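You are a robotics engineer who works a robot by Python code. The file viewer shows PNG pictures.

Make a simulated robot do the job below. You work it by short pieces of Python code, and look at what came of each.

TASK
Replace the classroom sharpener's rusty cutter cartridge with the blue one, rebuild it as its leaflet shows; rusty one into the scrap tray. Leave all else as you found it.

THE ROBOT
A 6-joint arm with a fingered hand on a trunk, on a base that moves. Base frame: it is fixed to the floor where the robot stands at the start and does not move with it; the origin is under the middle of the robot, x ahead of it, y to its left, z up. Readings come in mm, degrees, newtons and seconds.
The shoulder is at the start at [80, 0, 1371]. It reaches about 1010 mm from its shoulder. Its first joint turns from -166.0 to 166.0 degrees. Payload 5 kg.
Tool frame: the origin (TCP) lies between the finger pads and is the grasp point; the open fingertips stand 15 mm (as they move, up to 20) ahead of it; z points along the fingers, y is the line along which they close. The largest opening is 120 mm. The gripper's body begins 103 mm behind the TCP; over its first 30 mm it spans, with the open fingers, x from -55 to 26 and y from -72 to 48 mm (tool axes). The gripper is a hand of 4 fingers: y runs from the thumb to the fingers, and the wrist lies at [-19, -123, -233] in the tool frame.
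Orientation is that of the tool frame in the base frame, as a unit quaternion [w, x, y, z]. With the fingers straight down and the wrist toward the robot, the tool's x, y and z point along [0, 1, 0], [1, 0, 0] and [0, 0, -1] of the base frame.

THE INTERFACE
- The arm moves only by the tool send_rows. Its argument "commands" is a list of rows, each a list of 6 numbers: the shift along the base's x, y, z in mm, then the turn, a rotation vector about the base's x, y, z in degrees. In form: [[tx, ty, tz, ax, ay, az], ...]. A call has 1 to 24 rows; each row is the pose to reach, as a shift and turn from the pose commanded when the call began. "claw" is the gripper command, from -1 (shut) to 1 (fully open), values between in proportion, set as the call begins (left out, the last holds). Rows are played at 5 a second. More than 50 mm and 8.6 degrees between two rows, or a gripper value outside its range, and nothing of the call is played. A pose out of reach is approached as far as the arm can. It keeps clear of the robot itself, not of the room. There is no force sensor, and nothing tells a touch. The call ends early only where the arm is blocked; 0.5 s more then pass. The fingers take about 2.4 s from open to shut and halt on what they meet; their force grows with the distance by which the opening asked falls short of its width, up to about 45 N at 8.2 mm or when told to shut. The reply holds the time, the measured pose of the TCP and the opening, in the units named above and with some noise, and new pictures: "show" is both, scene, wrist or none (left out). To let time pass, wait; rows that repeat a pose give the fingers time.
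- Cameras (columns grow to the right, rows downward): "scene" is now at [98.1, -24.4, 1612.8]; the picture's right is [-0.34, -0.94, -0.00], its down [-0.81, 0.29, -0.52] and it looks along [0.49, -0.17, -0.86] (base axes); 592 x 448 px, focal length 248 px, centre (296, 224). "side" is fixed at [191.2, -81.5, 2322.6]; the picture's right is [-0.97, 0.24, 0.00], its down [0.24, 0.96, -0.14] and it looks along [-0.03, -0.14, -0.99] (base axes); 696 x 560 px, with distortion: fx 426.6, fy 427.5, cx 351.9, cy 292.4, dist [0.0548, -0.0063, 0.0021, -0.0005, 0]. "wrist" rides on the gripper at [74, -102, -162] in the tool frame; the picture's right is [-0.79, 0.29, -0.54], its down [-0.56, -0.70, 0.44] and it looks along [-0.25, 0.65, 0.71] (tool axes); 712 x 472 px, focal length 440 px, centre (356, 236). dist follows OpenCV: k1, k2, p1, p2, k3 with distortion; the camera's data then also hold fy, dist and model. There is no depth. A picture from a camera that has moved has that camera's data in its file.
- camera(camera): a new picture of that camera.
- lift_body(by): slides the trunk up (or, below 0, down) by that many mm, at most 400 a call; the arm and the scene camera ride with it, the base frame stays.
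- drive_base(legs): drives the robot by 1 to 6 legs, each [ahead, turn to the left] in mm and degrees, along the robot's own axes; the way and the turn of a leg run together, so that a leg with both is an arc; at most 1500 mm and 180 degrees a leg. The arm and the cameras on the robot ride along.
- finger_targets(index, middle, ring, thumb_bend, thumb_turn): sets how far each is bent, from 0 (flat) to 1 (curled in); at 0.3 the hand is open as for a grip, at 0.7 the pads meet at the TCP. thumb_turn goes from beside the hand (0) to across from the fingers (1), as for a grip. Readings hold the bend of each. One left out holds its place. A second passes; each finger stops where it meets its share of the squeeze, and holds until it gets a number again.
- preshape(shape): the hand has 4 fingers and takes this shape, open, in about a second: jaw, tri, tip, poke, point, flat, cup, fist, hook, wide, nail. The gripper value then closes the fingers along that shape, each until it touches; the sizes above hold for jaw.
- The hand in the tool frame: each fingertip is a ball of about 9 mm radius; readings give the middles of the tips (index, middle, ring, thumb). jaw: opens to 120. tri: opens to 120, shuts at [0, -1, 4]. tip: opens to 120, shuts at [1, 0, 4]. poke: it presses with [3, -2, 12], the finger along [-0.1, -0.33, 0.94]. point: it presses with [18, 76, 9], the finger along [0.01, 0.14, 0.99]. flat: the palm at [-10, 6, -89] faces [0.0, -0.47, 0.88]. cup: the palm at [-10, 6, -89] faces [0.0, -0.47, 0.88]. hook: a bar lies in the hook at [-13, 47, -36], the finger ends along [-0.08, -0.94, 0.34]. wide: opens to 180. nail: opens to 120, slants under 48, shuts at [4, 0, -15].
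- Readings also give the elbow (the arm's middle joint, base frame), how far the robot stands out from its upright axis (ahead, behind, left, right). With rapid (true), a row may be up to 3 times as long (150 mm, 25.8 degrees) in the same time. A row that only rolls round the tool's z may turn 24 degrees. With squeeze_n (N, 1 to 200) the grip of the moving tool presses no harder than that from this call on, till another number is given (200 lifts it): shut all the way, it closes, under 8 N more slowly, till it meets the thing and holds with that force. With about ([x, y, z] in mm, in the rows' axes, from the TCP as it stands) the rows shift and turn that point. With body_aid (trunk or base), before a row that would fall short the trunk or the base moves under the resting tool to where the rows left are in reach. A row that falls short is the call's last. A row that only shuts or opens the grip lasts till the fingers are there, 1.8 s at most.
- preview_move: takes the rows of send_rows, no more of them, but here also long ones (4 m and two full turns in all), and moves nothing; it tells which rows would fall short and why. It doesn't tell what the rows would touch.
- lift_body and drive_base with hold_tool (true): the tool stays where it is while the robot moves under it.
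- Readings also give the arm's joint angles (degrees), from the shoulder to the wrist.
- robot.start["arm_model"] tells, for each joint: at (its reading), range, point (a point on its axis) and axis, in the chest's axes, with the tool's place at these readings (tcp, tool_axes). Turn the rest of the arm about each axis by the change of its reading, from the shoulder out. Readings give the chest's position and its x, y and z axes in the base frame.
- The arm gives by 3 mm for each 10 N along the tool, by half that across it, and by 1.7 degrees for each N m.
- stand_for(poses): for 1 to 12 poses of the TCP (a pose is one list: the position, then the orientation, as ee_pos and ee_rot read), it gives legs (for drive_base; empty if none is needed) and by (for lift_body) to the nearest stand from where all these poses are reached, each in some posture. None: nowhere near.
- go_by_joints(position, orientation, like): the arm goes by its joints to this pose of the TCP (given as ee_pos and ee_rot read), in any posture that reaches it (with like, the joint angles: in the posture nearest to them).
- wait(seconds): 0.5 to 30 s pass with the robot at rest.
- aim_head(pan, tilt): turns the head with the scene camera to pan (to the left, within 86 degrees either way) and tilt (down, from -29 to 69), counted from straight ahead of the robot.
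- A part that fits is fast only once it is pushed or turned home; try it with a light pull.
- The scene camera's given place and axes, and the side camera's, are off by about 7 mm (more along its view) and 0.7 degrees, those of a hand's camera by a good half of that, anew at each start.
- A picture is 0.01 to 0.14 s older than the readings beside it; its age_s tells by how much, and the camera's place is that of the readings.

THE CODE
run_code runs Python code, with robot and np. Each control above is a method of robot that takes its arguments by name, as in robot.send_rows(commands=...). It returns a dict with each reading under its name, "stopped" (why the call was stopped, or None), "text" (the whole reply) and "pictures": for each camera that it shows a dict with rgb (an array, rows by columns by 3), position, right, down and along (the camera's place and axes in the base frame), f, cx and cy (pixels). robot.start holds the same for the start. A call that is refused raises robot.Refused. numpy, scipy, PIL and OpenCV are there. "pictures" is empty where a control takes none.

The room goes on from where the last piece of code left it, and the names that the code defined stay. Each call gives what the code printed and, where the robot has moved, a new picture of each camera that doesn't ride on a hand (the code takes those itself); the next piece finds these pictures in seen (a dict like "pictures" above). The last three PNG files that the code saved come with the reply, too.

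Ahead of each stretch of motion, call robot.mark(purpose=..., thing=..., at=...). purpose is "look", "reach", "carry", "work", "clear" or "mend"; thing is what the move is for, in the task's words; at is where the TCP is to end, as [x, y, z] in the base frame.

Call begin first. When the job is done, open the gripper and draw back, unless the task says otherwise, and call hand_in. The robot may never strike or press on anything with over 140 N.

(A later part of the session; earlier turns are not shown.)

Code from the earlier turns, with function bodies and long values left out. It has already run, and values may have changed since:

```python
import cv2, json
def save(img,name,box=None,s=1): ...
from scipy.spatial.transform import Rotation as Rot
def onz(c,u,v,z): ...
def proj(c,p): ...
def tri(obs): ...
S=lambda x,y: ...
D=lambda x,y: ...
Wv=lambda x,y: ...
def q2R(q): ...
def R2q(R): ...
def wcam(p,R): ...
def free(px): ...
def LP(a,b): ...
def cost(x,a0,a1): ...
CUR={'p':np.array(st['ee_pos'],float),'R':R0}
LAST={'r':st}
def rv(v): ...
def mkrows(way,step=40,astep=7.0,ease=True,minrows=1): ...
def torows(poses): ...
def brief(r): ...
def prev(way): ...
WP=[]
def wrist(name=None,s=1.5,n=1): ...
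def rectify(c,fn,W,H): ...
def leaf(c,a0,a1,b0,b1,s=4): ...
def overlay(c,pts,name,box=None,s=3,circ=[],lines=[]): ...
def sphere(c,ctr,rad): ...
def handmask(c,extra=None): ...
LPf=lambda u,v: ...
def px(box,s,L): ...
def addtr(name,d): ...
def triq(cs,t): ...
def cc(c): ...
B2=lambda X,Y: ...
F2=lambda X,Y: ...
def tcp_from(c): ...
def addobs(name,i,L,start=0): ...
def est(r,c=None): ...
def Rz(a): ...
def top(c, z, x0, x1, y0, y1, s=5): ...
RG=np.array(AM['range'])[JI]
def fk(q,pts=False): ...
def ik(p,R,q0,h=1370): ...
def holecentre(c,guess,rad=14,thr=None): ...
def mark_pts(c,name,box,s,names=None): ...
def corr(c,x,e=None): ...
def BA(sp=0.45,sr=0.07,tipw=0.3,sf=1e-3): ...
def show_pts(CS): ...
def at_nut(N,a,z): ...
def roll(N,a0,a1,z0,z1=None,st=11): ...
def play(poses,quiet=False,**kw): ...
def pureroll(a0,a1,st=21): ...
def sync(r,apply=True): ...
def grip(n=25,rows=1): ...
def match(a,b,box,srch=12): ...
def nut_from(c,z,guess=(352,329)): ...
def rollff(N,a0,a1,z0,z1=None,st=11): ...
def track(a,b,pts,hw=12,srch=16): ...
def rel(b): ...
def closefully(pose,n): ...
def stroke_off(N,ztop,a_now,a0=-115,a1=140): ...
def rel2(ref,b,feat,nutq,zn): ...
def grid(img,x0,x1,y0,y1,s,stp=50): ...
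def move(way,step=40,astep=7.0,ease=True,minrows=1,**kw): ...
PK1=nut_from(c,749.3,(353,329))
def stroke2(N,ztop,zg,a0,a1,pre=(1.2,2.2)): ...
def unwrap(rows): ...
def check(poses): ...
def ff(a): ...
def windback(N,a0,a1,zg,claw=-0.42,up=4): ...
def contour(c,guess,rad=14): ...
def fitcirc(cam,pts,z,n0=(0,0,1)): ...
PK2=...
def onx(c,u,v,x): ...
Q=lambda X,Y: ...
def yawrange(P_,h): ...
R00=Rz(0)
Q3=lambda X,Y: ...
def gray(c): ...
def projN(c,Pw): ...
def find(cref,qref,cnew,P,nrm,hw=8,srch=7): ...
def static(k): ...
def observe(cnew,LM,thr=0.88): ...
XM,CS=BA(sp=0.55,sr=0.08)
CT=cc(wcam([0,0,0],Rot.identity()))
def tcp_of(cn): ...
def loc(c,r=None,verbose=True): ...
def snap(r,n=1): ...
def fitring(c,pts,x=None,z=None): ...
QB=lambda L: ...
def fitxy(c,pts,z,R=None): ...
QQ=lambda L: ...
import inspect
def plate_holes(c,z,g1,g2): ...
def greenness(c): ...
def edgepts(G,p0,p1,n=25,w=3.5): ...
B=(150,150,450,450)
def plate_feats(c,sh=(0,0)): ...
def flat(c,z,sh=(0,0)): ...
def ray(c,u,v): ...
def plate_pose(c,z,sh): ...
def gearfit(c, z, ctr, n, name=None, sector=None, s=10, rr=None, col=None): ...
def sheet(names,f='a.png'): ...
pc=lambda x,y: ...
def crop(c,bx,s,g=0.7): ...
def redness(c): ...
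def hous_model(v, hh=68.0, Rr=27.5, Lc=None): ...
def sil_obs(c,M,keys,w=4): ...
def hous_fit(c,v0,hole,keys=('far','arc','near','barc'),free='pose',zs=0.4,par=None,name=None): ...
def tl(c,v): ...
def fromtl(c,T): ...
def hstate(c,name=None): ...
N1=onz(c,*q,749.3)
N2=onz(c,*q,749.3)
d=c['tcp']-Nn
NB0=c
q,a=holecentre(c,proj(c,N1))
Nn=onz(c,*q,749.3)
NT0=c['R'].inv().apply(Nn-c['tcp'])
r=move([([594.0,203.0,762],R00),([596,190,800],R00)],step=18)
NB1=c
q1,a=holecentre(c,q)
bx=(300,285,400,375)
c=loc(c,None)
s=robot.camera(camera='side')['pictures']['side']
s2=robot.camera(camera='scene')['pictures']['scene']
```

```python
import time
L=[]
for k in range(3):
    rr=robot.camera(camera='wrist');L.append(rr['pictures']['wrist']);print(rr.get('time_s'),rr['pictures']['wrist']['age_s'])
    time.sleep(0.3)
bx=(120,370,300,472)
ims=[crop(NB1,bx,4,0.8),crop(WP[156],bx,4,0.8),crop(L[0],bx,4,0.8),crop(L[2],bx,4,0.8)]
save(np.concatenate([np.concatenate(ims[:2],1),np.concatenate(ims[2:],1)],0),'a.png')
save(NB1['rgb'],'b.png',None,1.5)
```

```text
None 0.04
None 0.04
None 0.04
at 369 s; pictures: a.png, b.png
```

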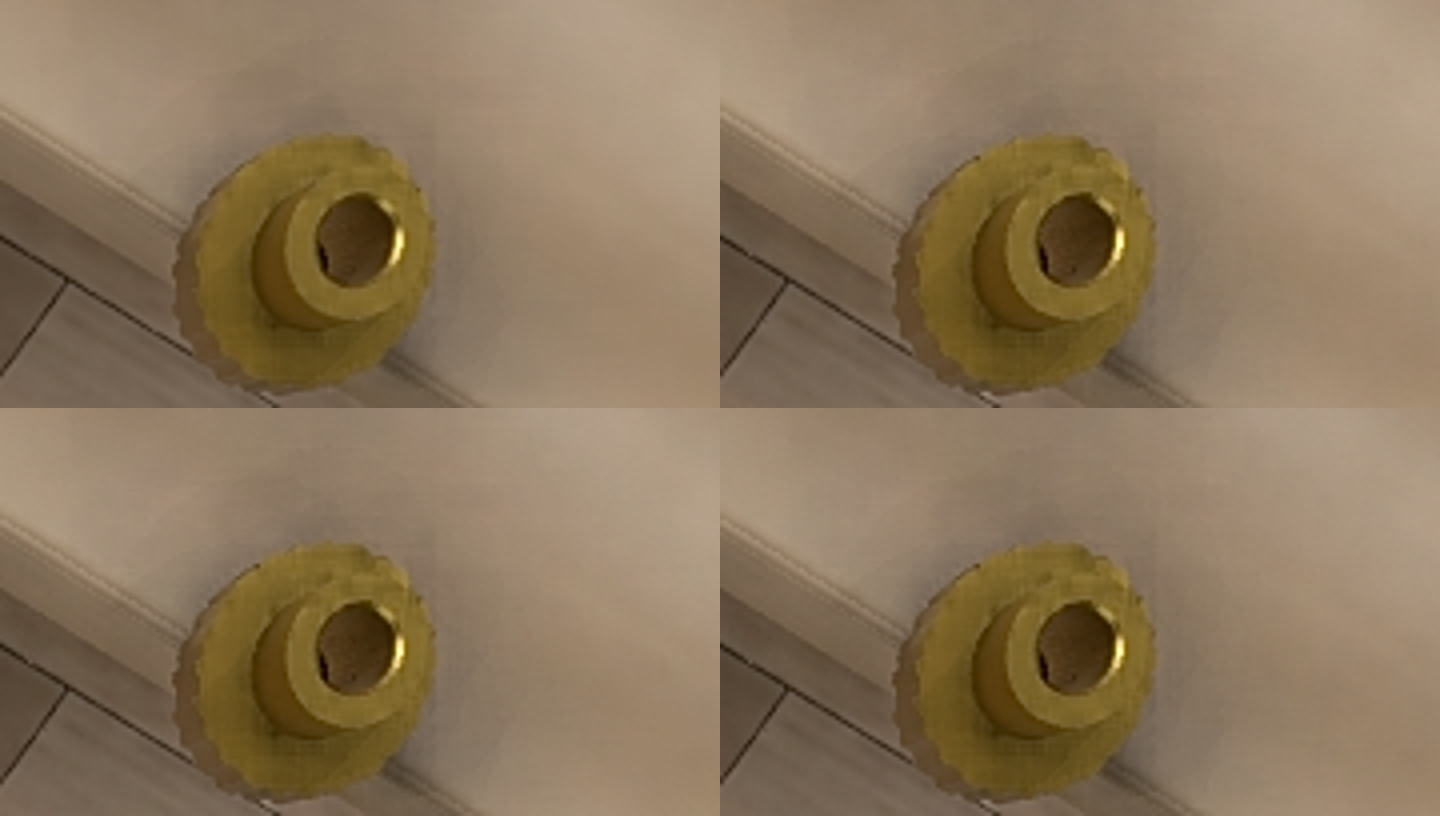

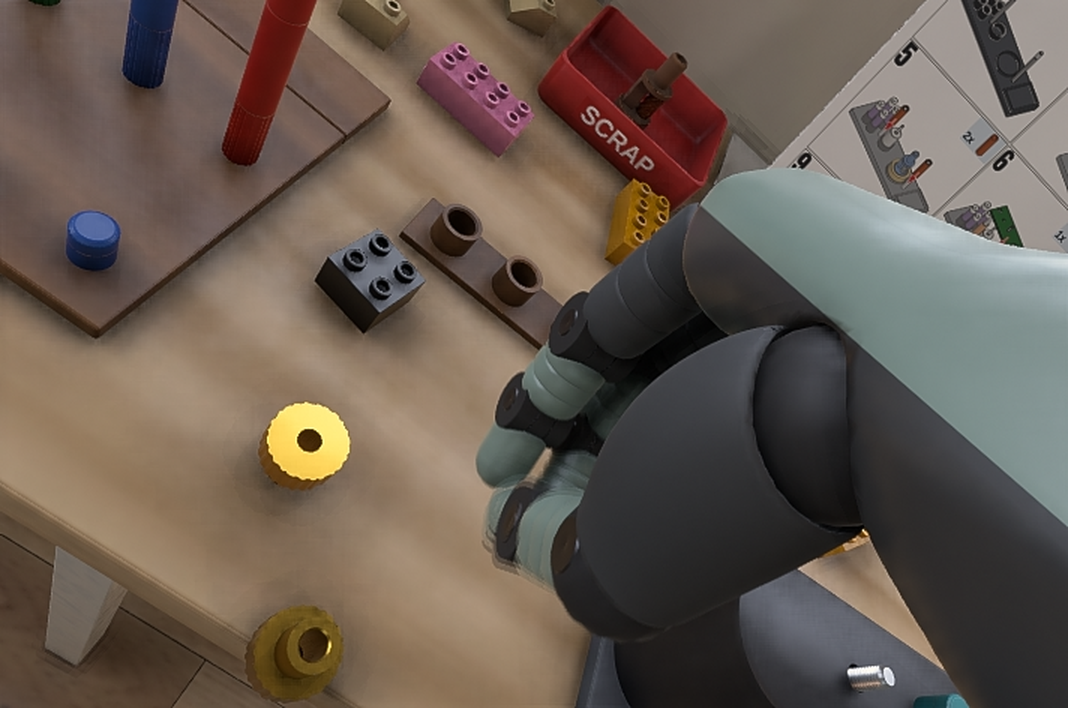

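```python
c=snap(LAST['r'],n=4);NF=c
bx=(150,380,270,472)
save(crop(c,bx,9,0.8),'a.png')
# table edge
for q in [(120+0/4,370+105/4),(120+185/4,370+222/4),(120+385/4,370+345/4),(120+485/4,370+405/4),(0,483/1.5),(100/1.5,548/1.5)]:
    print(onz(c,*q,723.5).round(1))
b2=(290,275,410,385)
ims=[crop(w,b2,2,0.9).copy() for w in WP[:56]]
for i,im in enumerate(ims): cv2.putText(im,str(i),(3,16),0,0.6,(255,0,0),2)
rows=[np.concatenate(ims[i:i+8],1) for i in range(0,56,8)]
save(np.concatenate(rows,0),'b.png')
```

```text
wrist pic 157 [492.9 267.2 960.3]
loc n 4 tcp [594.67 192.7  799.07] err [-1.33  2.7  -0.93] rot err [-0.05  0.03 -0.38]
[544.6 259.3 723.5]
[542.2 234.  723.5]
[539.8 205.3 723.5]
[538.7 190.5 723.5]
[549.7 319.4 723.5]
[546.2 286.4 723.5]
at 369 s; pictures: a.png, b.png
```

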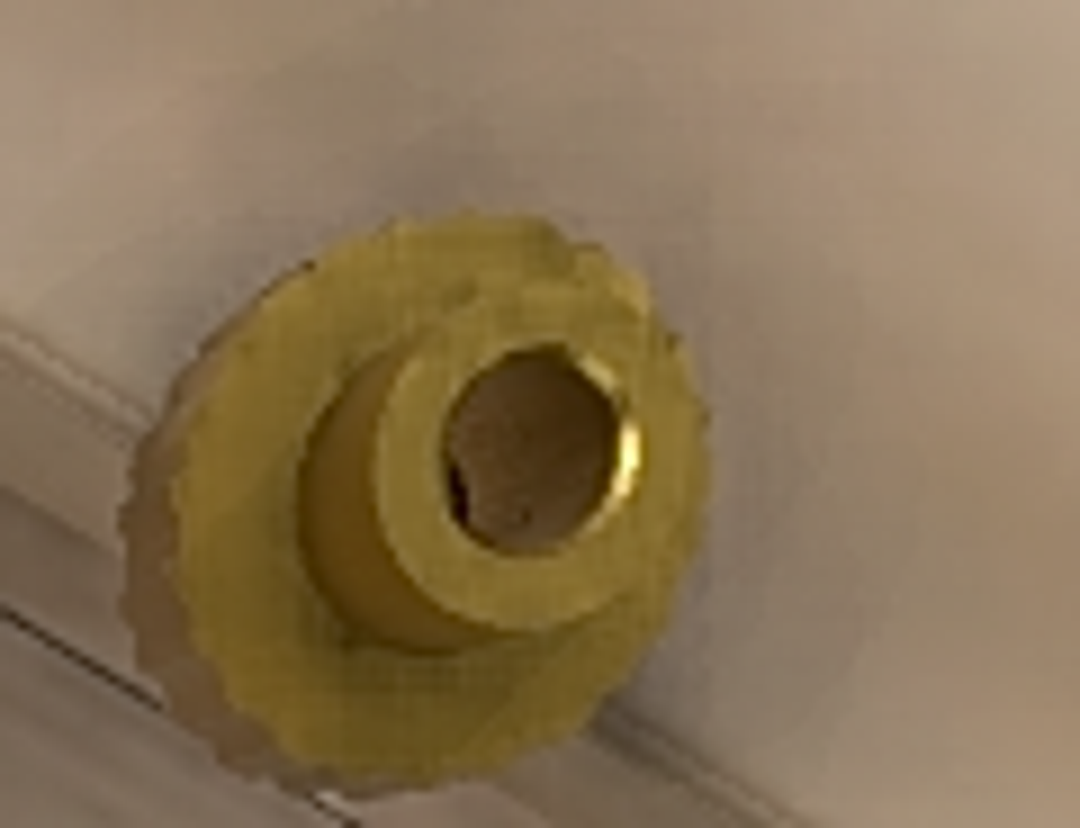

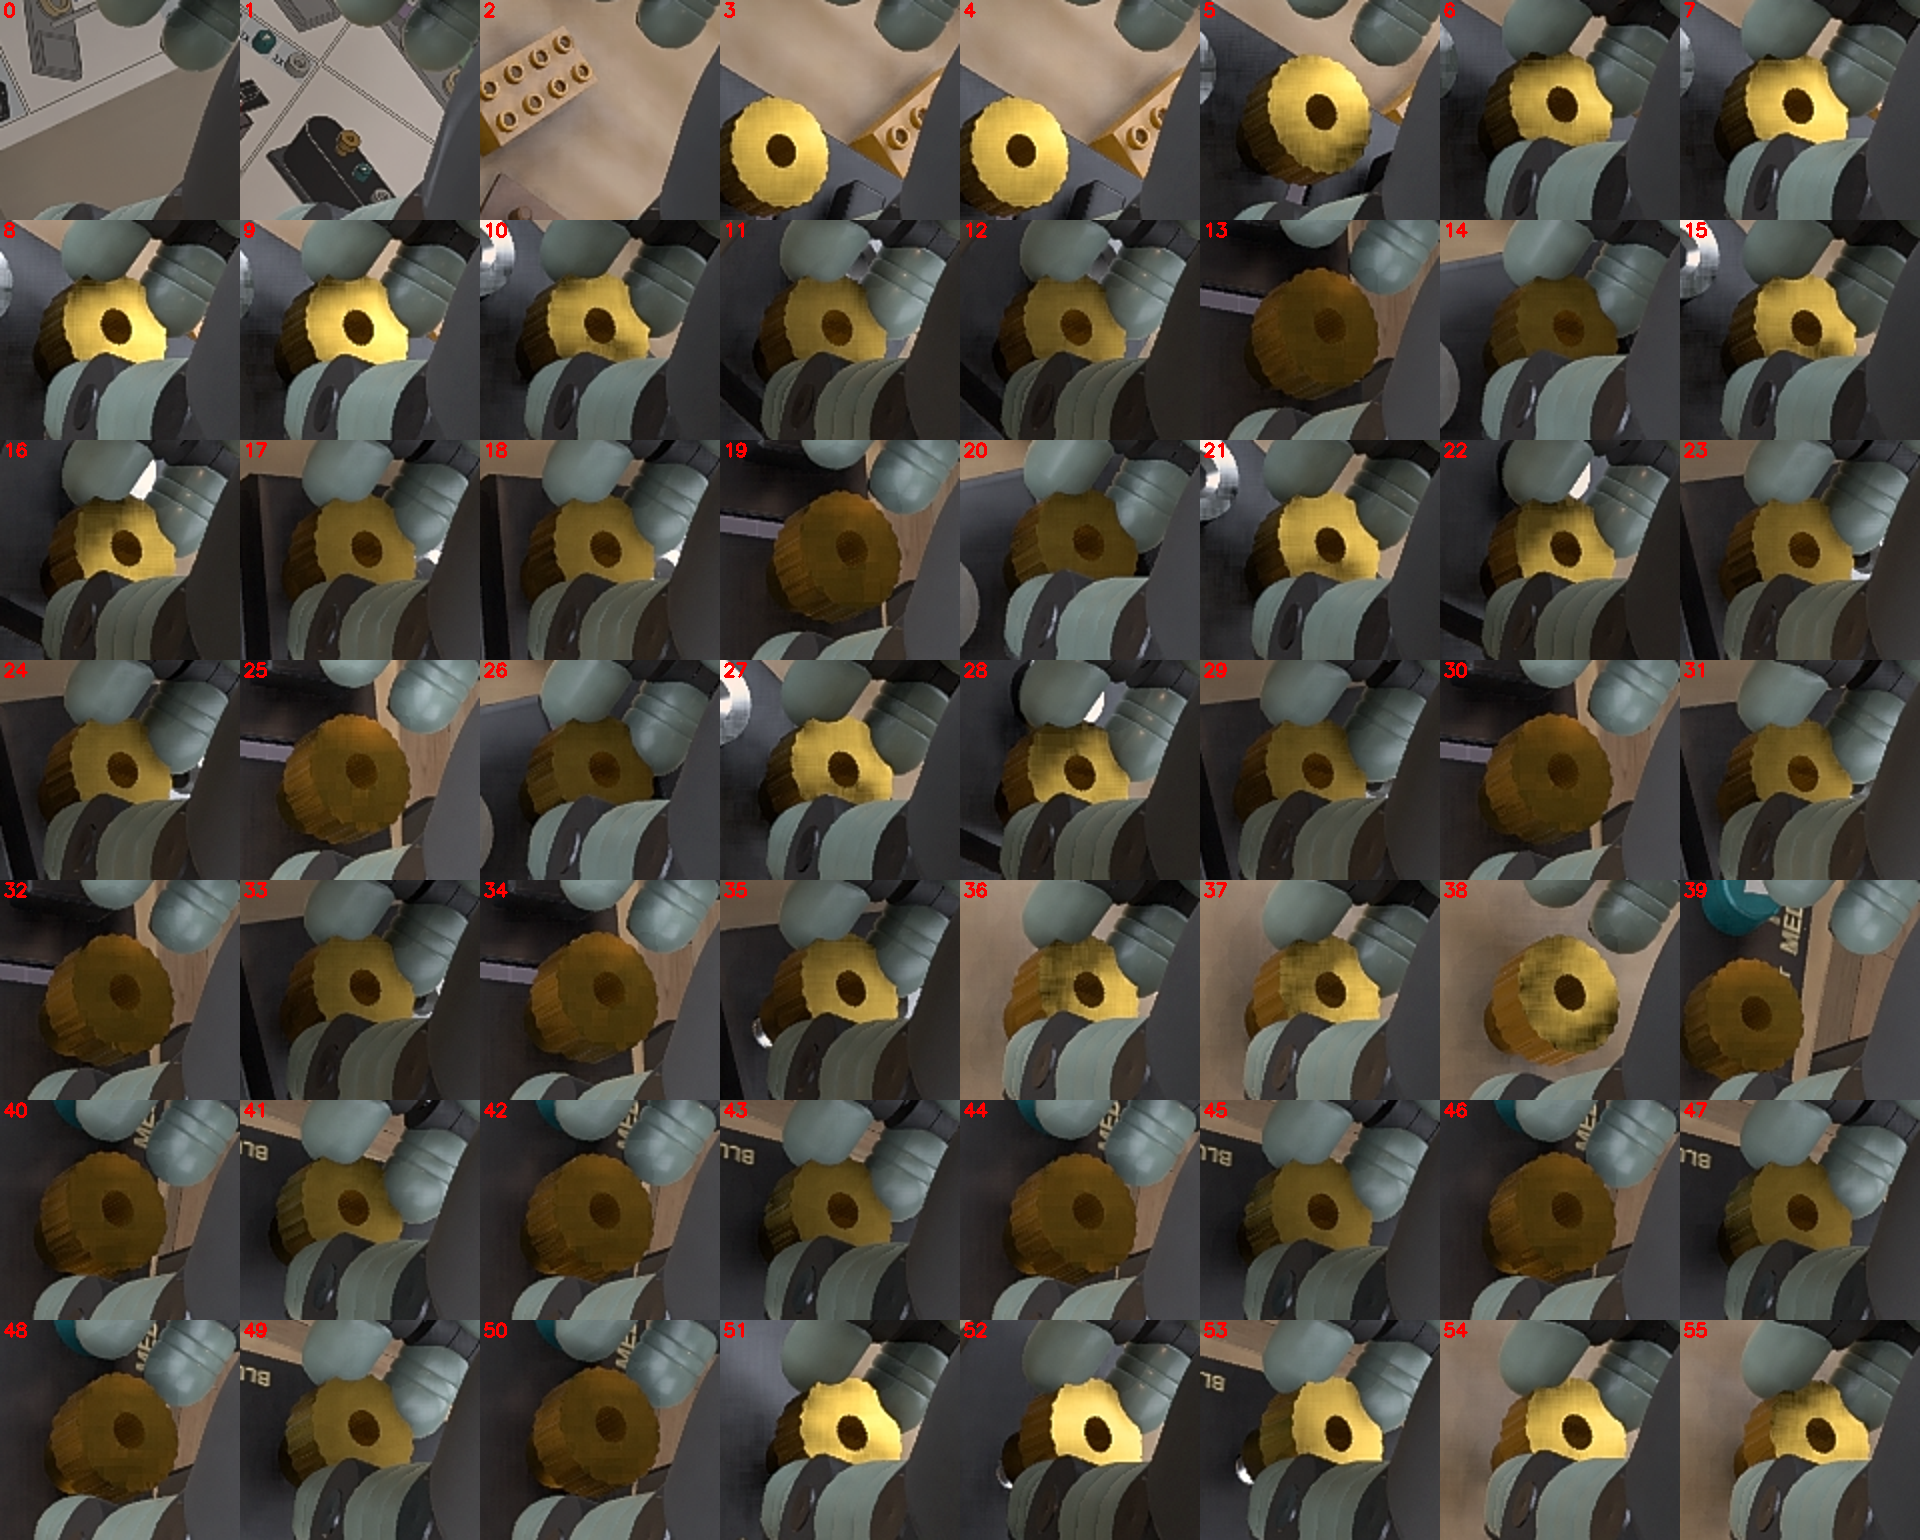

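```python
print(RG); print(robot.start['arm_model'])
f9=lambda x,y:(150+x/9,380+y/9)
print('bore',onz(NF,*f9(535,452),748.9))
pts=[f9(*p) for p in[(172,500),(205,610),(265,715),(360,775),(480,770),(600,700),(685,570),(708,450),(660,310),(540,222),(400,222),(250,320)]]
for z in(736,737,738,739,740): print(z,fitxy(NF,pts,z))
pts=[f9(*p) for p in[(122,520),(130,620),(165,705),(240,770),(340,797)]]
print('bottom',fitxy(NF,pts,723.5,13.7))
pts=[f9(*p) for p in[(378,470),(395,550),(450,608),(530,630),(600,605),(400,370)]]
print('shank',fitxy(NF,pts,748.9))
```

```text
[[-164.  164.]
 [ -66.  124.]
 [   2.  147.]
 [-164.  164.]
 [-115.  115.]
 [-172.  172.]]
{'at': [60.53, 23.67, 0.0, 106.76, 33.21, -107.0, -43.88], 'range': [[-164.0, 164.0], [-66.0, 124.0], [0.0, 0.0], [2.0, 147.0], [-164.0, 164.0], [-115.0, 115.0], [-172.0, 172.0]], 'point': [[79.9, 0.2, 105.1], [79.9, 0.2, 0.1], [104.1, -42.5, -111.8], [177.8, -173.0, -357.2], [230.9, -267.0, -316.1], [317.4, -420.1, -166.2], [359.5, -420.1, -222.2]], 'axis': [[0.0, -0.0001, -1.0], [-0.8707, -0.4919, 0.0], [0.0, 0.0, 0.0], [-0.8707, -0.4919, 0.0], [0.3744, -0.6627, 0.6486], [-0.5537, -0.7208, -0.4169], [0.6018, -0.0004, -0.7987]], 'slides': [False, False, False, False, False, False, False], 'tcp': [440.3, -400.8, -399.3], 'tool_axes': [[0.0002, 1.0, -0.0003], [1.0, -0.0002, -0.0001], [-0.0001, -0.0003, -1.0]]}
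bore [542.84632476 219.72177855 748.9       ]
736 (array([542.76, 220.04,  13.37]), np.float64(0.23))
737 (array([542.54, 220.24,  13.31]), np.float64(0.23))
738 (array([542.32, 220.45,  13.25]), np.float64(0.23))
739 (array([542.11, 220.65,  13.19]), np.float64(0.23))
740 (array([541.89, 220.86,  13.14]), np.float64(0.23))
bottom (array([542.97, 219.8 ,  13.7 ]), np.float64(0.05))
shank (array([543.16, 219.48,   8.03]), np.float64(0.09))
at 369 s; pictures: none, as the robot has not moved
```

```python
def Rside(psi,up,pitch=0):
    z=np.array([np.cos(np.radians(psi)),np.sin(np.radians(psi)),0]);x=np.array([0,0,1.0*up]);y=np.cross(z,x)
    R=Rot.from_matrix(np.stack([x,y,z],1))
    return rv(np.cross([0,0,1],z)*pitch)*R     # pitch>0: fingers point down
def iks(p,R,bx,h):
    out=[]
    rng=np.random.default_rng(0)
    for k in range(30):
        q0=np.array([rng.uniform(-60,60),rng.uniform(-30,40),rng.uniform(40,120),rng.uniform(-150,150),rng.uniform(-100,100),rng.uniform(-150,150)])
        q,e=ik(np.array(p)-[bx,0,0],R,q0,h);q=(q+180)%360-180
        if e<0.5 and (q>RG[:,0]).all() and (q<RG[:,1]).all() and abs(q[0])<100 and not any(np.abs(q-o).max()<2 for o in out): out.append(q)
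    return [o.round().astype(int).tolist() for o in out]
print(LAST['r']['joint angles'])
for bx,h in((127,1536),(127,1350),(40,1300),(0,1250),(-60,1250),(-60,1150),(-120,1200)):
    print('base',bx,'h',h)
    print('  P pick ',iks([540,219,733],Rside(15,1),bx+2,h),' Q pick',iks([540,219,733],Rside(0,-1),bx+2,h))
    print('  Q place',iks([598,-76,824],Rside(-15,-1),bx+2,h),' P place',iks([598,-76,824],Rside(-5,1),bx+2,h))
```

```text
[-33.9, -7.5, 0.0, 87.6, -25.7, -51.2, 45.1]
base 127 h 1536
  P pick  []  Q pick []
  Q place [[46, -6, 46, -73, 76, -52], [46, -6, 46, 107, -76, 128]]  P place []
base 127 h 1350
  P pick  [[-75, -1, 55, -86, -96, -144], [-75, -1, 55, 94, 96, 36]]  Q pick [[-44, -24, 83, 14, 32, -102]]
  Q place [[46, -24, 100, -84, 68, -15], [46, -24, 100, 96, -68, 165]]  P place [[-22, -23, 93, 80, 66, 23], [-22, -23, 93, -100, -66, -157]]
base 40 h 1300
  P pick  [[-60, -1, 66, -93, -83, -155], [-60, -1, 66, 87, 83, 25]]  Q pick [[-27, -19, 90, 153, -22, 115], [-27, -19, 90, -27, 22, -65]]
  Q place [[32, -17, 104, -88, 54, -4]]  P place [[-15, -15, 96, 84, 57, 11], [-15, -15, 96, -96, -57, -169]]
base 0 h 1250
  P pick  [[-54, -2, 76, -94, -77, -164], [-54, -2, 76, 86, 77, 16]]  Q pick [[-23, -17, 97, 125, -17, 144], [-23, -17, 97, -55, 17, -36]]
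  Q place [[27, -13, 109, -95, 50, 8], [28, -13, 109, 85, -50, -172]]  P place [[-13, -11, 101, 90, 55, 0]]
base -60 h 1250
  P pick  [[-47, 4, 70, 84, 70, 17], [-47, 4, 70, -96, -70, -163]]  Q pick [[-19, -10, 91, 115, -20, 154], [-19, -10, 91, -65, 20, -26]]
  Q place [[23, -5, 102, -97, 45, 10], [23, -5, 102, 83, -45, -170]]  P place [[-11, -3, 93, 90, 53, 0]]
base -60 h 1150
  P pick  [[-47, 0, 91, 91, 69, -2]]  Q pick [[-19, -11, 109, -113, 20, 24], [-19, -11, 109, 67, -20, -156]]
  Q place [[23, -3, 117, -112, 50, 32], [23, -3, 117, 68, -50, -148]]  P place [[-11, -2, 109, 103, 55, -21], [-11, -2, 109, -77, -55, 159]]
base -120 h 1200
  P pick  [[-41, 8, 74, 86, 63, 9], [-41, 8, 74, -94, -63, -171]]  Q pick [[-16, -3, 93, -90, 21, 0]]
  Q place [[20, 3, 101, -106, 44, 21], [20, 3, 101, 74, -44, -159]]  P place [[-9, 5, 92, 96, 52, -10], [-9, 5, 92, -84, -52, 170]]
at 369 s; pictures: none, as the robot has not moved
```

```python
HPTS=np.array([[0,0,15],[0,70,14],[0,-70,14],[29,88,-70],[-60,88,-70],[-60,-62,-100],[29,-80,-70],[74,-102,-162],[-55,48,-133],[26,-72,-133]],float)
def sweep(qa,qb,bx,h,n=13):
    for t in np.linspace(0,1,n):
        q=np.array(qa)+(np.array(qb)-np.array(qa))*t;p,M=fk(q);p=p+[bx+2.5,0,h];W=p+HPTS@M.T
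        over=W[W[:,0]>520]
        print(round(t,2),p.round(),'z axis',M[:,2].round(2),'maxx',W[:,0].max().round(),'lowest over table',over[:,2].min().round() if len(over) else None)
def ikb(p,R,bx,h,q0): 
    q,e=ik(np.array(p)-[bx+2,0,0],R,np.array(q0,float),h);assert e<0.5;return q
bx=-20
qc=np.array([-33.9,-7.5,87.6,-25.7,-51.2,45.1]);print(fk(qc)[0]+[129.5,0,1536.9])
RPK=Rside(15,1)
qP=ikb([540,219,733],RPK,bx,1300,[-54,-2,76,-94,-77,-164]);print(qP.round())
qP0=ikb([470,200,770],RPK,bx,1300,qP);print(qP0.round())
sweep(qc,qP0,bx,1536)
RPL=Rside(-15,-1)
qQ=ikb([598,-76,824],RPL,bx,1300,[27,-13,109,-95,50,8]);print(qQ.round())
qP1=ikb([570,215,850],RPK,bx,1300,qP);qQ1=ikb([598,-76,880],RPL,bx,1300,qQ);print(qP1.round(),qQ1.round())
sweep(qP1,qQ1,bx,1300)
for h in(1430,1450,1470,1490): print(h,yawrange([602+20,-76,831],h),yawrange([602+20,43,831],h))
```

```text
[592.15766716 193.37482511 798.41729705]
[ -51.    4.   60.  -97.  -75. -153.]
[ -60.   -7.   79.  -93.  -82. -162.]
0.0 [445. 193. 798.] z axis [-0. -0. -1.] maxx 533.0 lowest over table 867.0
0.08 [438. 167. 794.] z axis [ 0.04 -0.29 -0.96] maxx 536.0 lowest over table 875.0
0.17 [437. 141. 799.] z axis [ 0.14 -0.53 -0.83] maxx 532.0 lowest over table 875.0
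0.25 [441. 119. 813.] z axis [ 0.28 -0.7  -0.65] maxx 523.0 lowest over table 869.0
0.33 [449. 102. 833.] z axis [ 0.45 -0.78 -0.43] maxx 509.0 lowest over table None
0.42 [459.  94. 859.] z axis [ 0.61 -0.77 -0.21] maxx 495.0 lowest over table None
0.5 [468.  95. 887.] z axis [ 0.75 -0.66 -0.01] maxx 498.0 lowest over table None
0.58 [476. 103. 915.] z axis [ 0.86 -0.5   0.14] maxx 502.0 lowest over table None
0.67 [482. 119. 941.] z axis [ 0.93 -0.3   0.23] maxx 505.0 lowest over table None
0.75 [484. 138. 963.] z axis [ 0.96 -0.09  0.25] maxx 508.0 lowest over table None
0.83 [482. 160. 981.] z axis [0.98 0.08 0.2 ] maxx 509.0 lowest over table None
0.92 [477. 181. 995.] z axis [0.97 0.2  0.11] maxx 507.0 lowest over table None
1.0 [ 470.  200. 1006.] z axis [ 0.97  0.26 -0.  ] maxx 502.0 lowest over table None
[ 26. -10.  98. -88.  48.  -2.]
[ -47.   -1.   87.  -91.  -70. -176.] [ 26. -10. 108. -97.  48.  10.]
0.0 [570. 215. 850.] z axis [ 0.97  0.26 -0.  ] maxx 602.0 lowest over table 790.0
0.08 [595. 194. 867.] z axis [0.94 0.3  0.17] maxx 632.0 lowest over table 778.0
0.17 [615. 168. 882.] z axis [0.9  0.29 0.33] maxx 657.0 lowest over table 772.0
0.25 [631. 139. 895.] z axis [0.85 0.25 0.46] maxx 678.0 lowest over table 769.0
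0.33 [643. 107. 906.] z axis [0.81 0.17 0.56] maxx 695.0 lowest over table 773.0
0.42 [651.  75. 913.] z axis [0.78 0.07 0.62] maxx 706.0 lowest over table 783.0
0.5 [656.  44. 916.] z axis [ 0.77 -0.03  0.64] maxx 712.0 lowest over table 798.0
0.58 [658.  14. 916.] z axis [ 0.78 -0.13  0.61] maxx 712.0 lowest over table 800.0
0.67 [655. -12. 913.] z axis [ 0.81 -0.22  0.55] maxx 707.0 lowest over table 803.0
0.75 [648. -35. 908.] z axis [ 0.85 -0.28  0.45] maxx 695.0 lowest over table 810.0
0.83 [637. -53. 900.] z axis [ 0.9  -0.31  0.32] maxx 679.0 lowest over table 821.0
0.92 [620. -67. 891.] z axis [ 0.94 -0.3   0.17] maxx 657.0 lowest over table 835.0
1.0 [598. -76. 880.] z axis [ 0.97 -0.26  0.  ] maxx 630.0 lowest over table 851.0
1430 [-160, 125] [-150, 145]
1450 [-150, 115] [-140, 130]
1470 [-140, 105] [-130, 120]
1490 [-135, 100] [-125, 115]
at 369 s; pictures: none, as the robot has not moved
```

```python
robot.mark(purpose='mend',thing='dropped thumb nut',at=[470,200,775])
r=robot.drive_base(legs=[[-147,0]]);print(r['stopped'],r['robot x, y, heading'],r['ee_pos'],r['chest position'])
bx=r['robot x, y, heading'][0]
qP0=ikb([470,200,992],RPK,bx,1537,[-60,-7,79,-93,-82,-162]);print(qP0.round())
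def R2q(R): x,y,z,w=R.as_quat();return [float(w),float(x),float(y),float(z)]
like=lambda q:[float(v) for v in(q[0],q[1],0,q[2],q[3],q[4],q[5])]
r=robot.go_by_joints(position=[470,200,992],orientation=R2q(RPK),like=like(qP0));print(r['text'])
CUR['p']=np.array([470,200,992.]);CUR['R']=RPK
```

```text
None [-13.9, -1.5, -0.1] [447.7, 192.2, 799.2] [-16.2, 0.2, 1537.4]
[ -61.   -7.   76.  -93.  -83. -159.]
time_s: 378.7
ee_pos: [470.5, 200.8, 990.9]
ee_rot: [-0.092, 0.701, 0.093, 0.701]
gripper_width: 0.0
shape: tri
bend: [0.71, 0.72, 1.0, 0.73, 1.0]
fingertips: [[12.2, 3.8, 3.3], [-14.0, 0.2, 1.9], [-33.3, -4.5, -78.1], [0.0, -1.7, 1.0]]
joint angles: [-60.1, -6.2, 0.0, 75.6, -92.9, -82.5, -159.1]
elbow: [60.4, -6.4, 1128.3]
trunk travel left (down, up): [-816.0, 24.0]
robot x, y, heading: [-13.8, -1.5, -0.1]
stands out: [505.0, 296.0, 338.0, 338.0]
chest position: [-15.8, 0.7, 1537.2]
chest axes: [[1.0, -0.002, 0.0], [0.002, 1.0, -0.0001], [0.0, 0.0001, 1.0]]
head pan, tilt: [-19.6, 58.8]
at 379 s; pictures: scene, side
```

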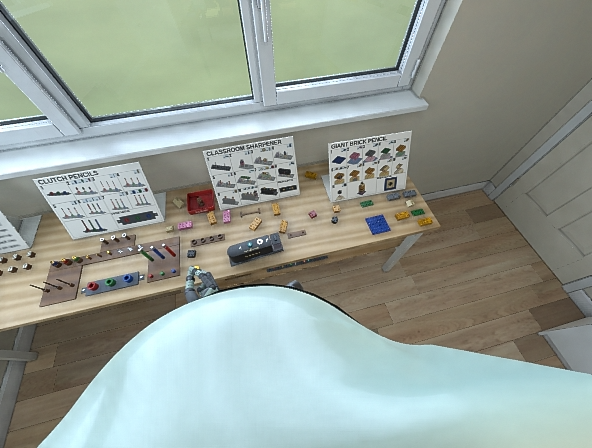

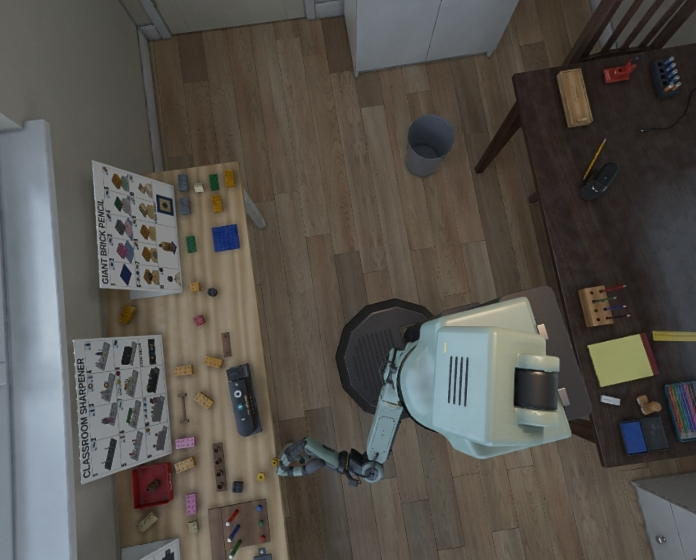

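```python
s=seen['side']
for q in[(552,240),(575,370),(600,462)]: print([onz(s,*q,z).round().tolist() for z in(700,750,800)])
c=wrist('a.png',1.5)
save(s['rgb'],'b.png',(240,400,400,520),6)
```

```text
[[-666.0, -319.0, 700.0], [-639.0, -311.0, 750.0], [-613.0, -304.0, 800.0]]
[[-594.0, 171.0, 700.0], [-570.0, 163.0, 750.0], [-546.0, 155.0, 800.0]]
[[-574.0, 494.0, 700.0], [-550.0, 476.0, 750.0], [-526.0, 458.0, 800.0]]
wrist pic 158 [ 288.6  256.4 1064.9]
at 379 s; pictures: a.png, b.png
```

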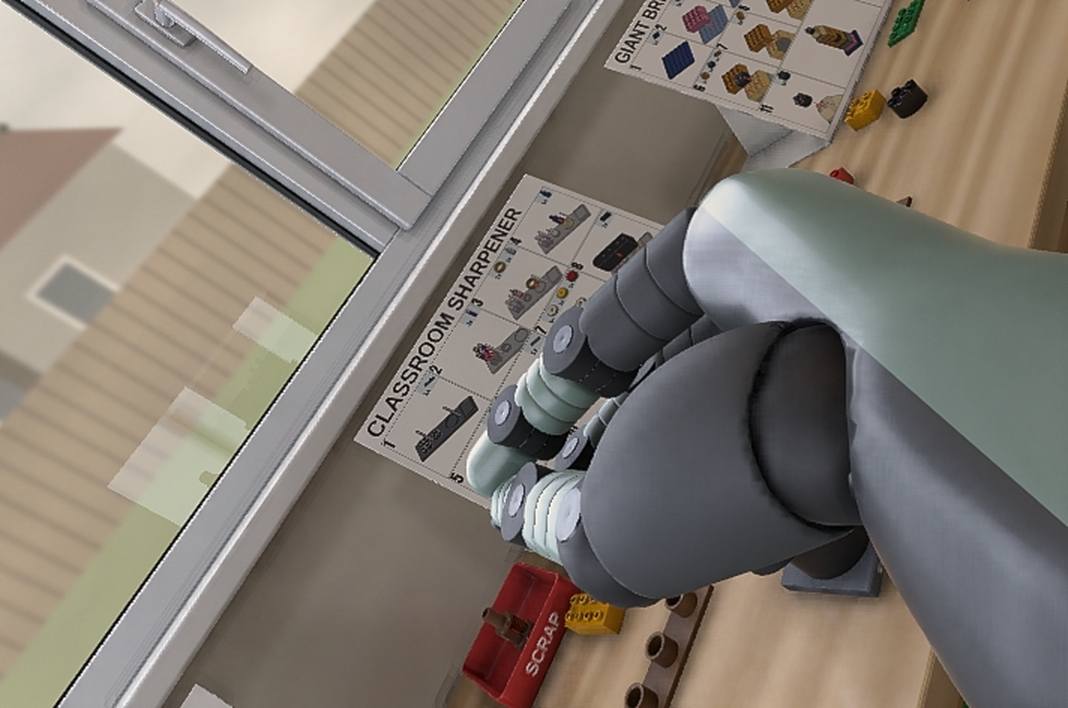

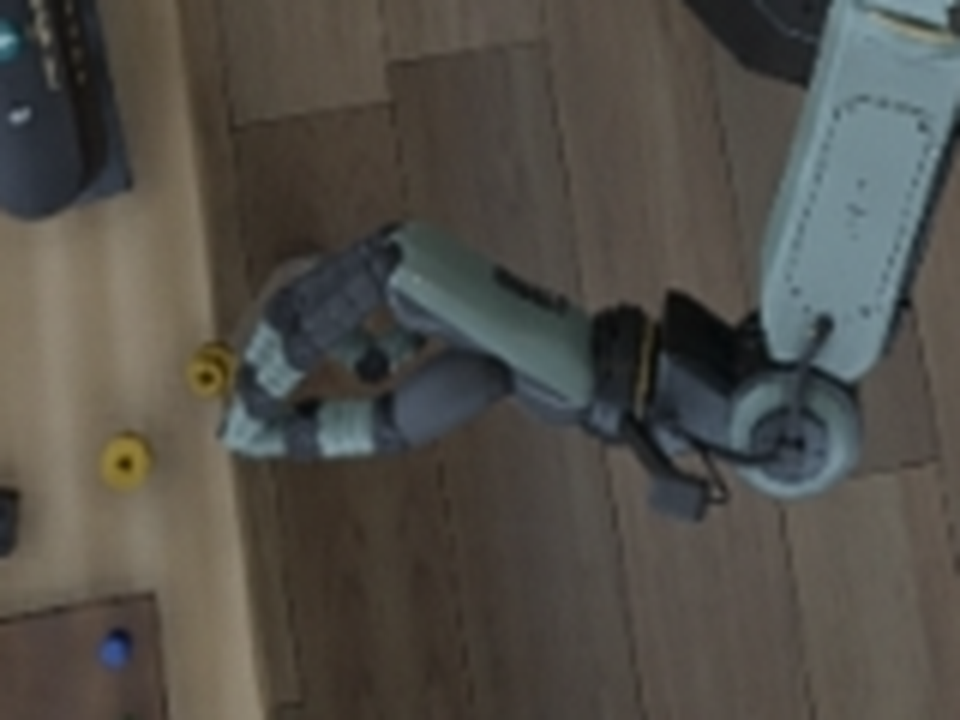

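```python
r=robot.preshape(shape='tip')
r=robot.lift_body(by=-217);print(r['stopped'],r['ee_pos'],r['chest position'],r['joint angles'])
CUR['p']=CUR['p']+[0,0,-217];sync(r)
NUT=np.array([542.9,219.8,733.0]);nt=np.array([0.5,-1.4,3.8])
PG=NUT-RPK.apply(nt);zax=RPK.apply([0,0,1]);print(PG)
prev([(PG-42*zax+[0,0,6],RPK),(PG,RPK),(PG+[15,0,50],RPK)])
r=move([(PG-42*zax+[0,0,6],RPK)],step=8,claw=-0.15)
def snap0(r,n=2):
    c=wrist(None,n=n);p,R=tcp_from(c);e0=np.zeros(6);e0[:3]=(np.array(r['ee_pos'])-p)/2;e0[3:]=np.degrees((q2R(r['ee_rot'])*R.inv()).as_rotvec())/2
    cn=corr(c,XM,e0);cn['tcp'],cn['R']=tcp_of(cn)
    print('tcp',cn['tcp'].round(2),'err',(cn['tcp']-CUR['p']).round(2),'rot err',np.degrees((cn['R']*CUR['R'].inv()).as_rotvec()).round(2),'joints',r['joint angles'])
    cn['tips']=cn['tcp']+cn['R'].apply(np.array(r['fingertips']));print('index',cn['tips'][0].round(1),'thumb',cn['tips'][3].round(1))
    return cn
c=snap0(r,3);SA1=c
def nutcirc(N,z0=723.5): return [((N[0],N[1],z0),13.5),((N[0],N[1],z0+12.3),13.5),((N[0],N[1],z0+25.4),8)]
overlay(c,[],'a.png',(200,200,440,420),4,circ=nutcirc(NUT),lines=[[(538.7,190.5,723.5),(544.6,259.3,723.5)]])
save(c['rgb'],'b.png',None,1.5)
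```

```text
None [470.2, 200.3, 775.5] [-16.4, 0.0, 1320.0] [-60.1, -6.3, 0.0, 75.7, -92.9, -82.5, -159.2]
sync [469.87 199.86 775.02] was [470. 200. 775.] spread [0.25 0.4  0.25]
[539.59182852 217.46419147 732.5       ]
every row is in reach
fingertips at the last pose, as now bent (base frame): [[575.0, 153.0, 782.0], [501.0, 207.0, 771.0], [490.0, 209.0, 749.0], [539.0, 286.0, 783.0]]
t 384.7 pos [499.0, 206.8, 738.7] rotvs R0 [ 75.7 -58.1 -58.1] w 49.8 stop None
wrist pic 159 [315.9 262.5 812.8]
tcp [498.96 206.55 738.77] err [-0.06 -0.04  0.27] rot err [ 0.1  -0.08  0.02] joints [-56.2, -0.2, 0.0, 62.4, -95.7, -79.5, -151.5]
index [512.3 176.4 738.2] thumb [493.3 240.3 738.9]
at 385 s; pictures: scene, side, a.png, b.png
```

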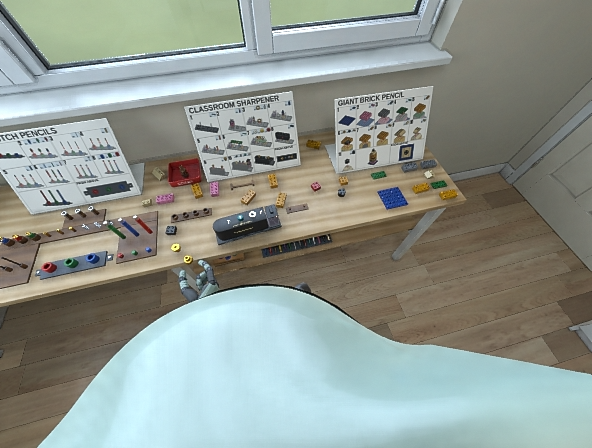

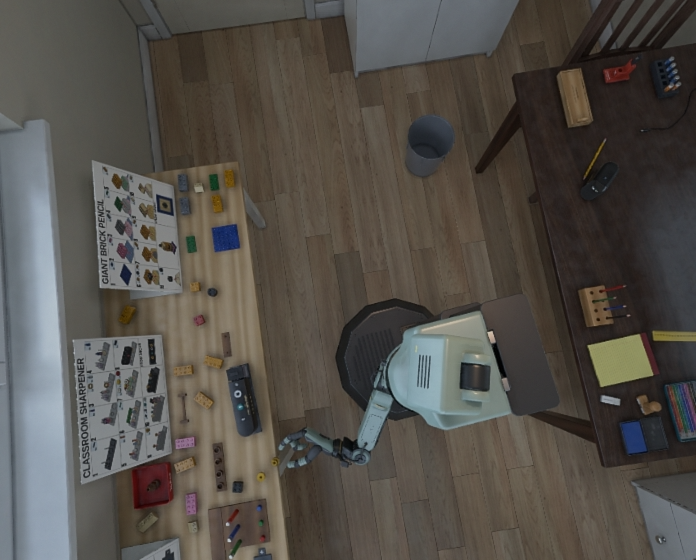

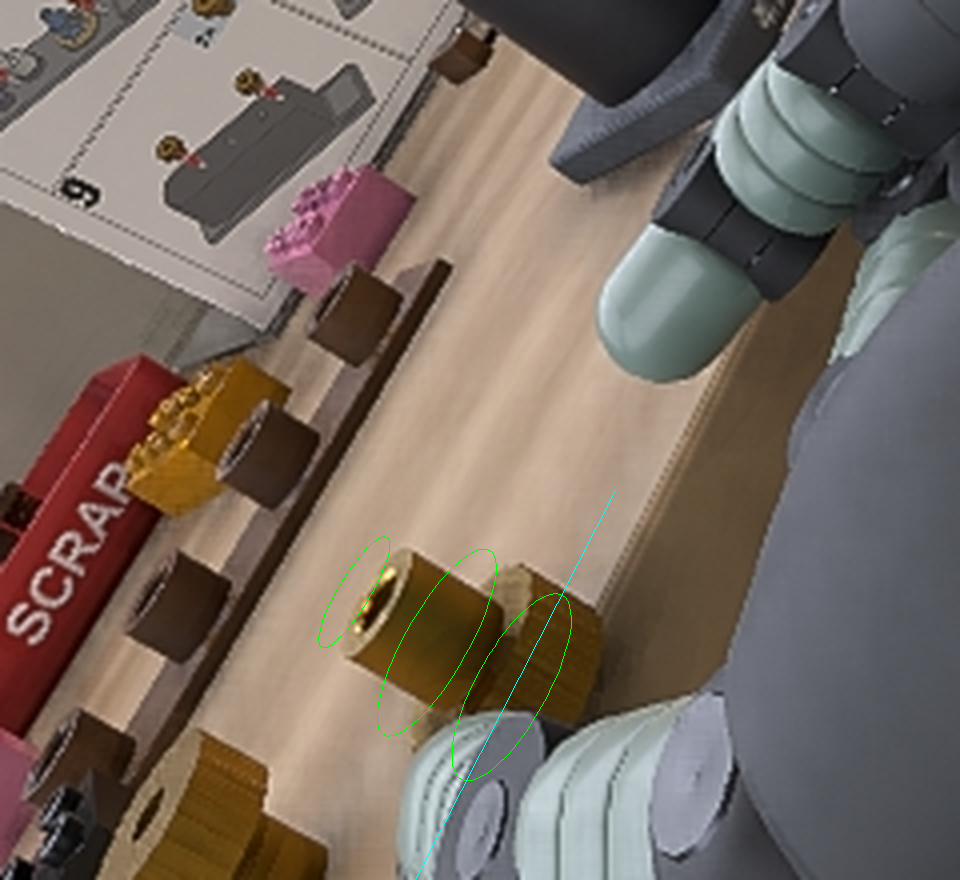

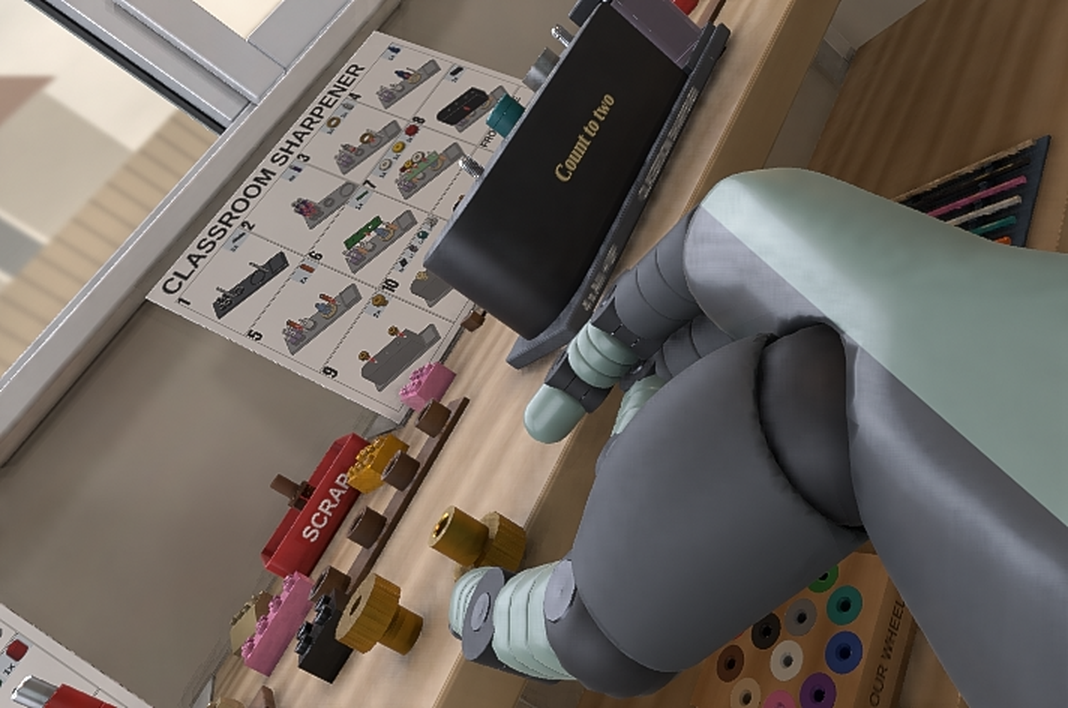

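```python
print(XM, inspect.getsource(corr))
def ballcirc(c,C,R=9):
    d=C-c['position'];D=np.linalg.norm(d);d/=D;a=np.cross(d,[0.3,0.5,0.8]);a/=np.linalg.norm(a);b=np.cross(d,a)
    k=np.sqrt(1-(R/D)**2)
    return [c['position']+d*D*k*k+R*k*(a*np.cos(t)+b*np.sin(t)) for t in np.linspace(0,2*np.pi,50)]
c=SA1
overlay(c,[],'a.png',(280,230,420,430),5,lines=[ballcirc(c,c['tips'][0]),ballcirc(c,c['tips'][3])])
overlay(c,[(601.5,42.8,814),(601.3,-76.3,814)],'b.png',(270,0,430,140),6)
overlay(c,[],'c.png',(190,260,360,460),5,circ=[((596.4,252.7,749.3),13.5),((596.4,252.7,749.3),4),((596.4,252.7,723.5),8),((739,207.3,739.4),11),((730,126,739.4),11)])
```

```text
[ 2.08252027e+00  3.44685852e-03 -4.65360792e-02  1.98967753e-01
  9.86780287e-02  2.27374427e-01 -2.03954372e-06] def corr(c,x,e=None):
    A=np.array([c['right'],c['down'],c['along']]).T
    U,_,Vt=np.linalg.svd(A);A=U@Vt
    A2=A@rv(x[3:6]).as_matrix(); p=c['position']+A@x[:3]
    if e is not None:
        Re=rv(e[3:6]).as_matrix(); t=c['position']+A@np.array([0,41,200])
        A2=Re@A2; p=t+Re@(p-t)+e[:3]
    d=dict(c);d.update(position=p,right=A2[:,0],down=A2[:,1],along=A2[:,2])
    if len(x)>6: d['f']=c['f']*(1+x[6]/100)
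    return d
at 385 s; pictures: a.png, b.png, c.png
```

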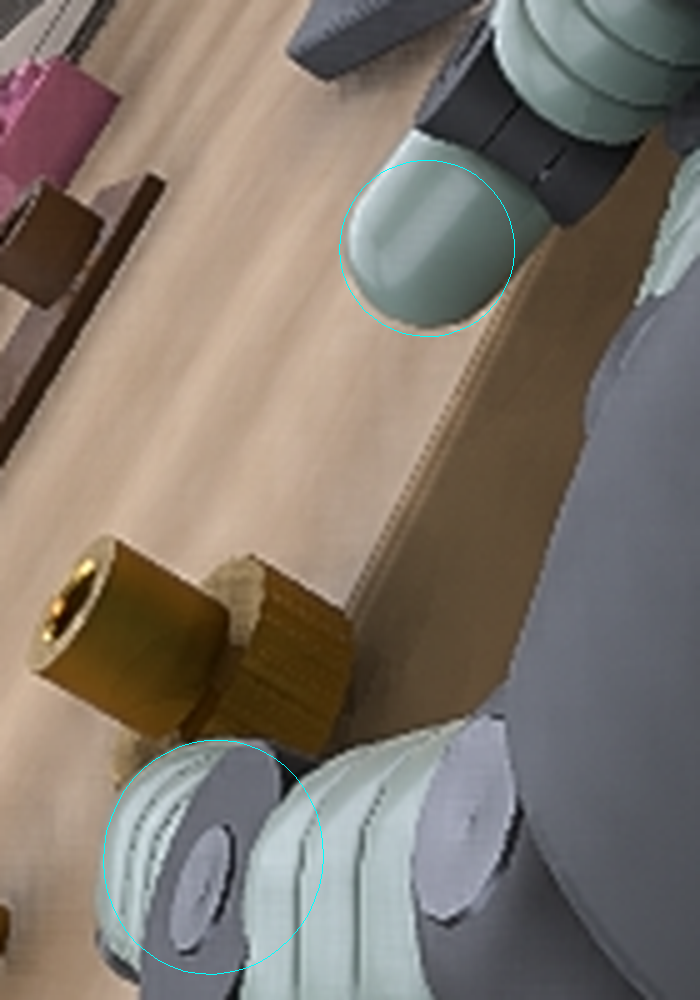

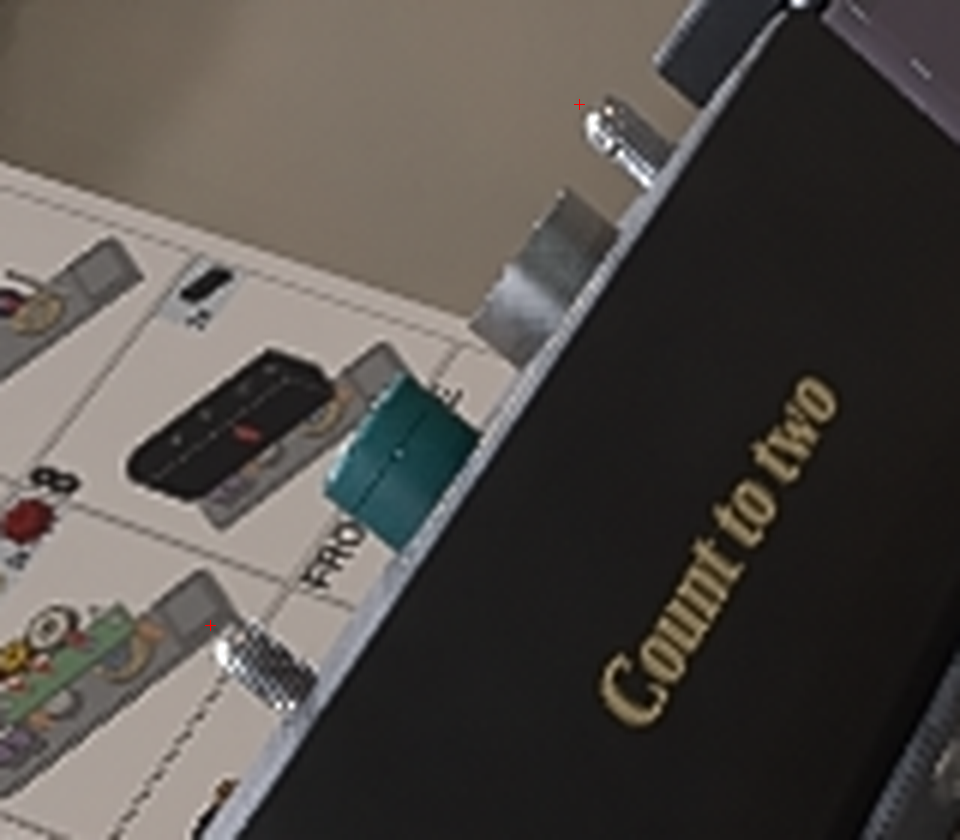

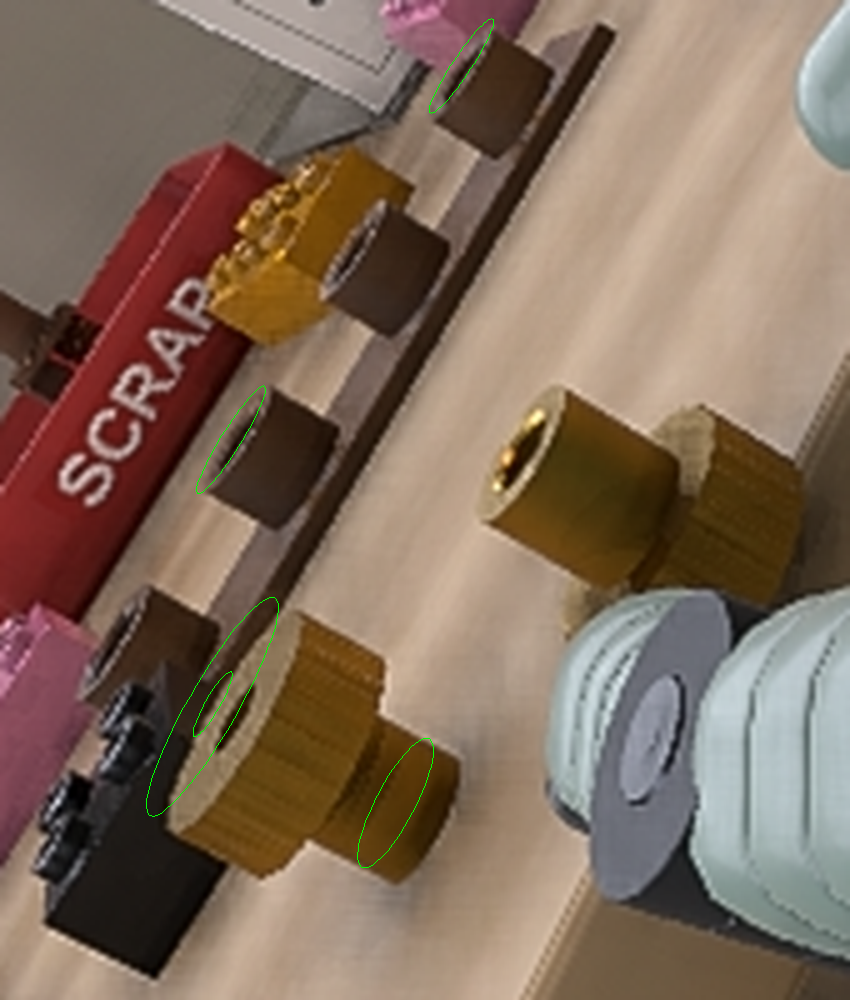

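```python
def cyl_lines(c,N,z0,z1,R,Rm=None):
    # outline pieces of a cylinder about the axis through N (base point), optional rotation Rm of the axis
    Rm=Rm or rv([0,0,0]);ax=Rm.apply([0,0,1]);N=np.array(N,float)
    d=N-c['position'];d-=ax*(d@ax);D=np.linalg.norm(d);d/=D;s=np.cross(ax,d);k=np.sqrt(1-(R/D)**2)
    L=[[N+ax*z+sg*s*R*k-d*R*R/D for z in(z0,z1)] for sg in(-1,1)]
    for z in(z0,z1): L.append([N+ax*z+R*(d*np.cos(t)+s*np.sin(t)) for t in np.linspace(0,2*np.pi,50)])
    return L
HH=12.0;NH=25.4
def nut_lines(c,N,Rm=None):  # N: centre of the head's flat face, axis toward the shank
    return cyl_lines(c,N,0,HH,13.5,Rm)+cyl_lines(c,N,HH,NH,8,Rm)
overlay(SA1,[],'a.png',(275,325,365,400),11,lines=nut_lines(SA1,[542.9,219.8,719.6]))
overlay(SA1,[],'b.png',(212,372,292,447),11,lines=nut_lines(SA1,[596.4,252.7,745.8],rv([180,0,0])))
```

```text
at 385 s; pictures: a.png, b.png
```

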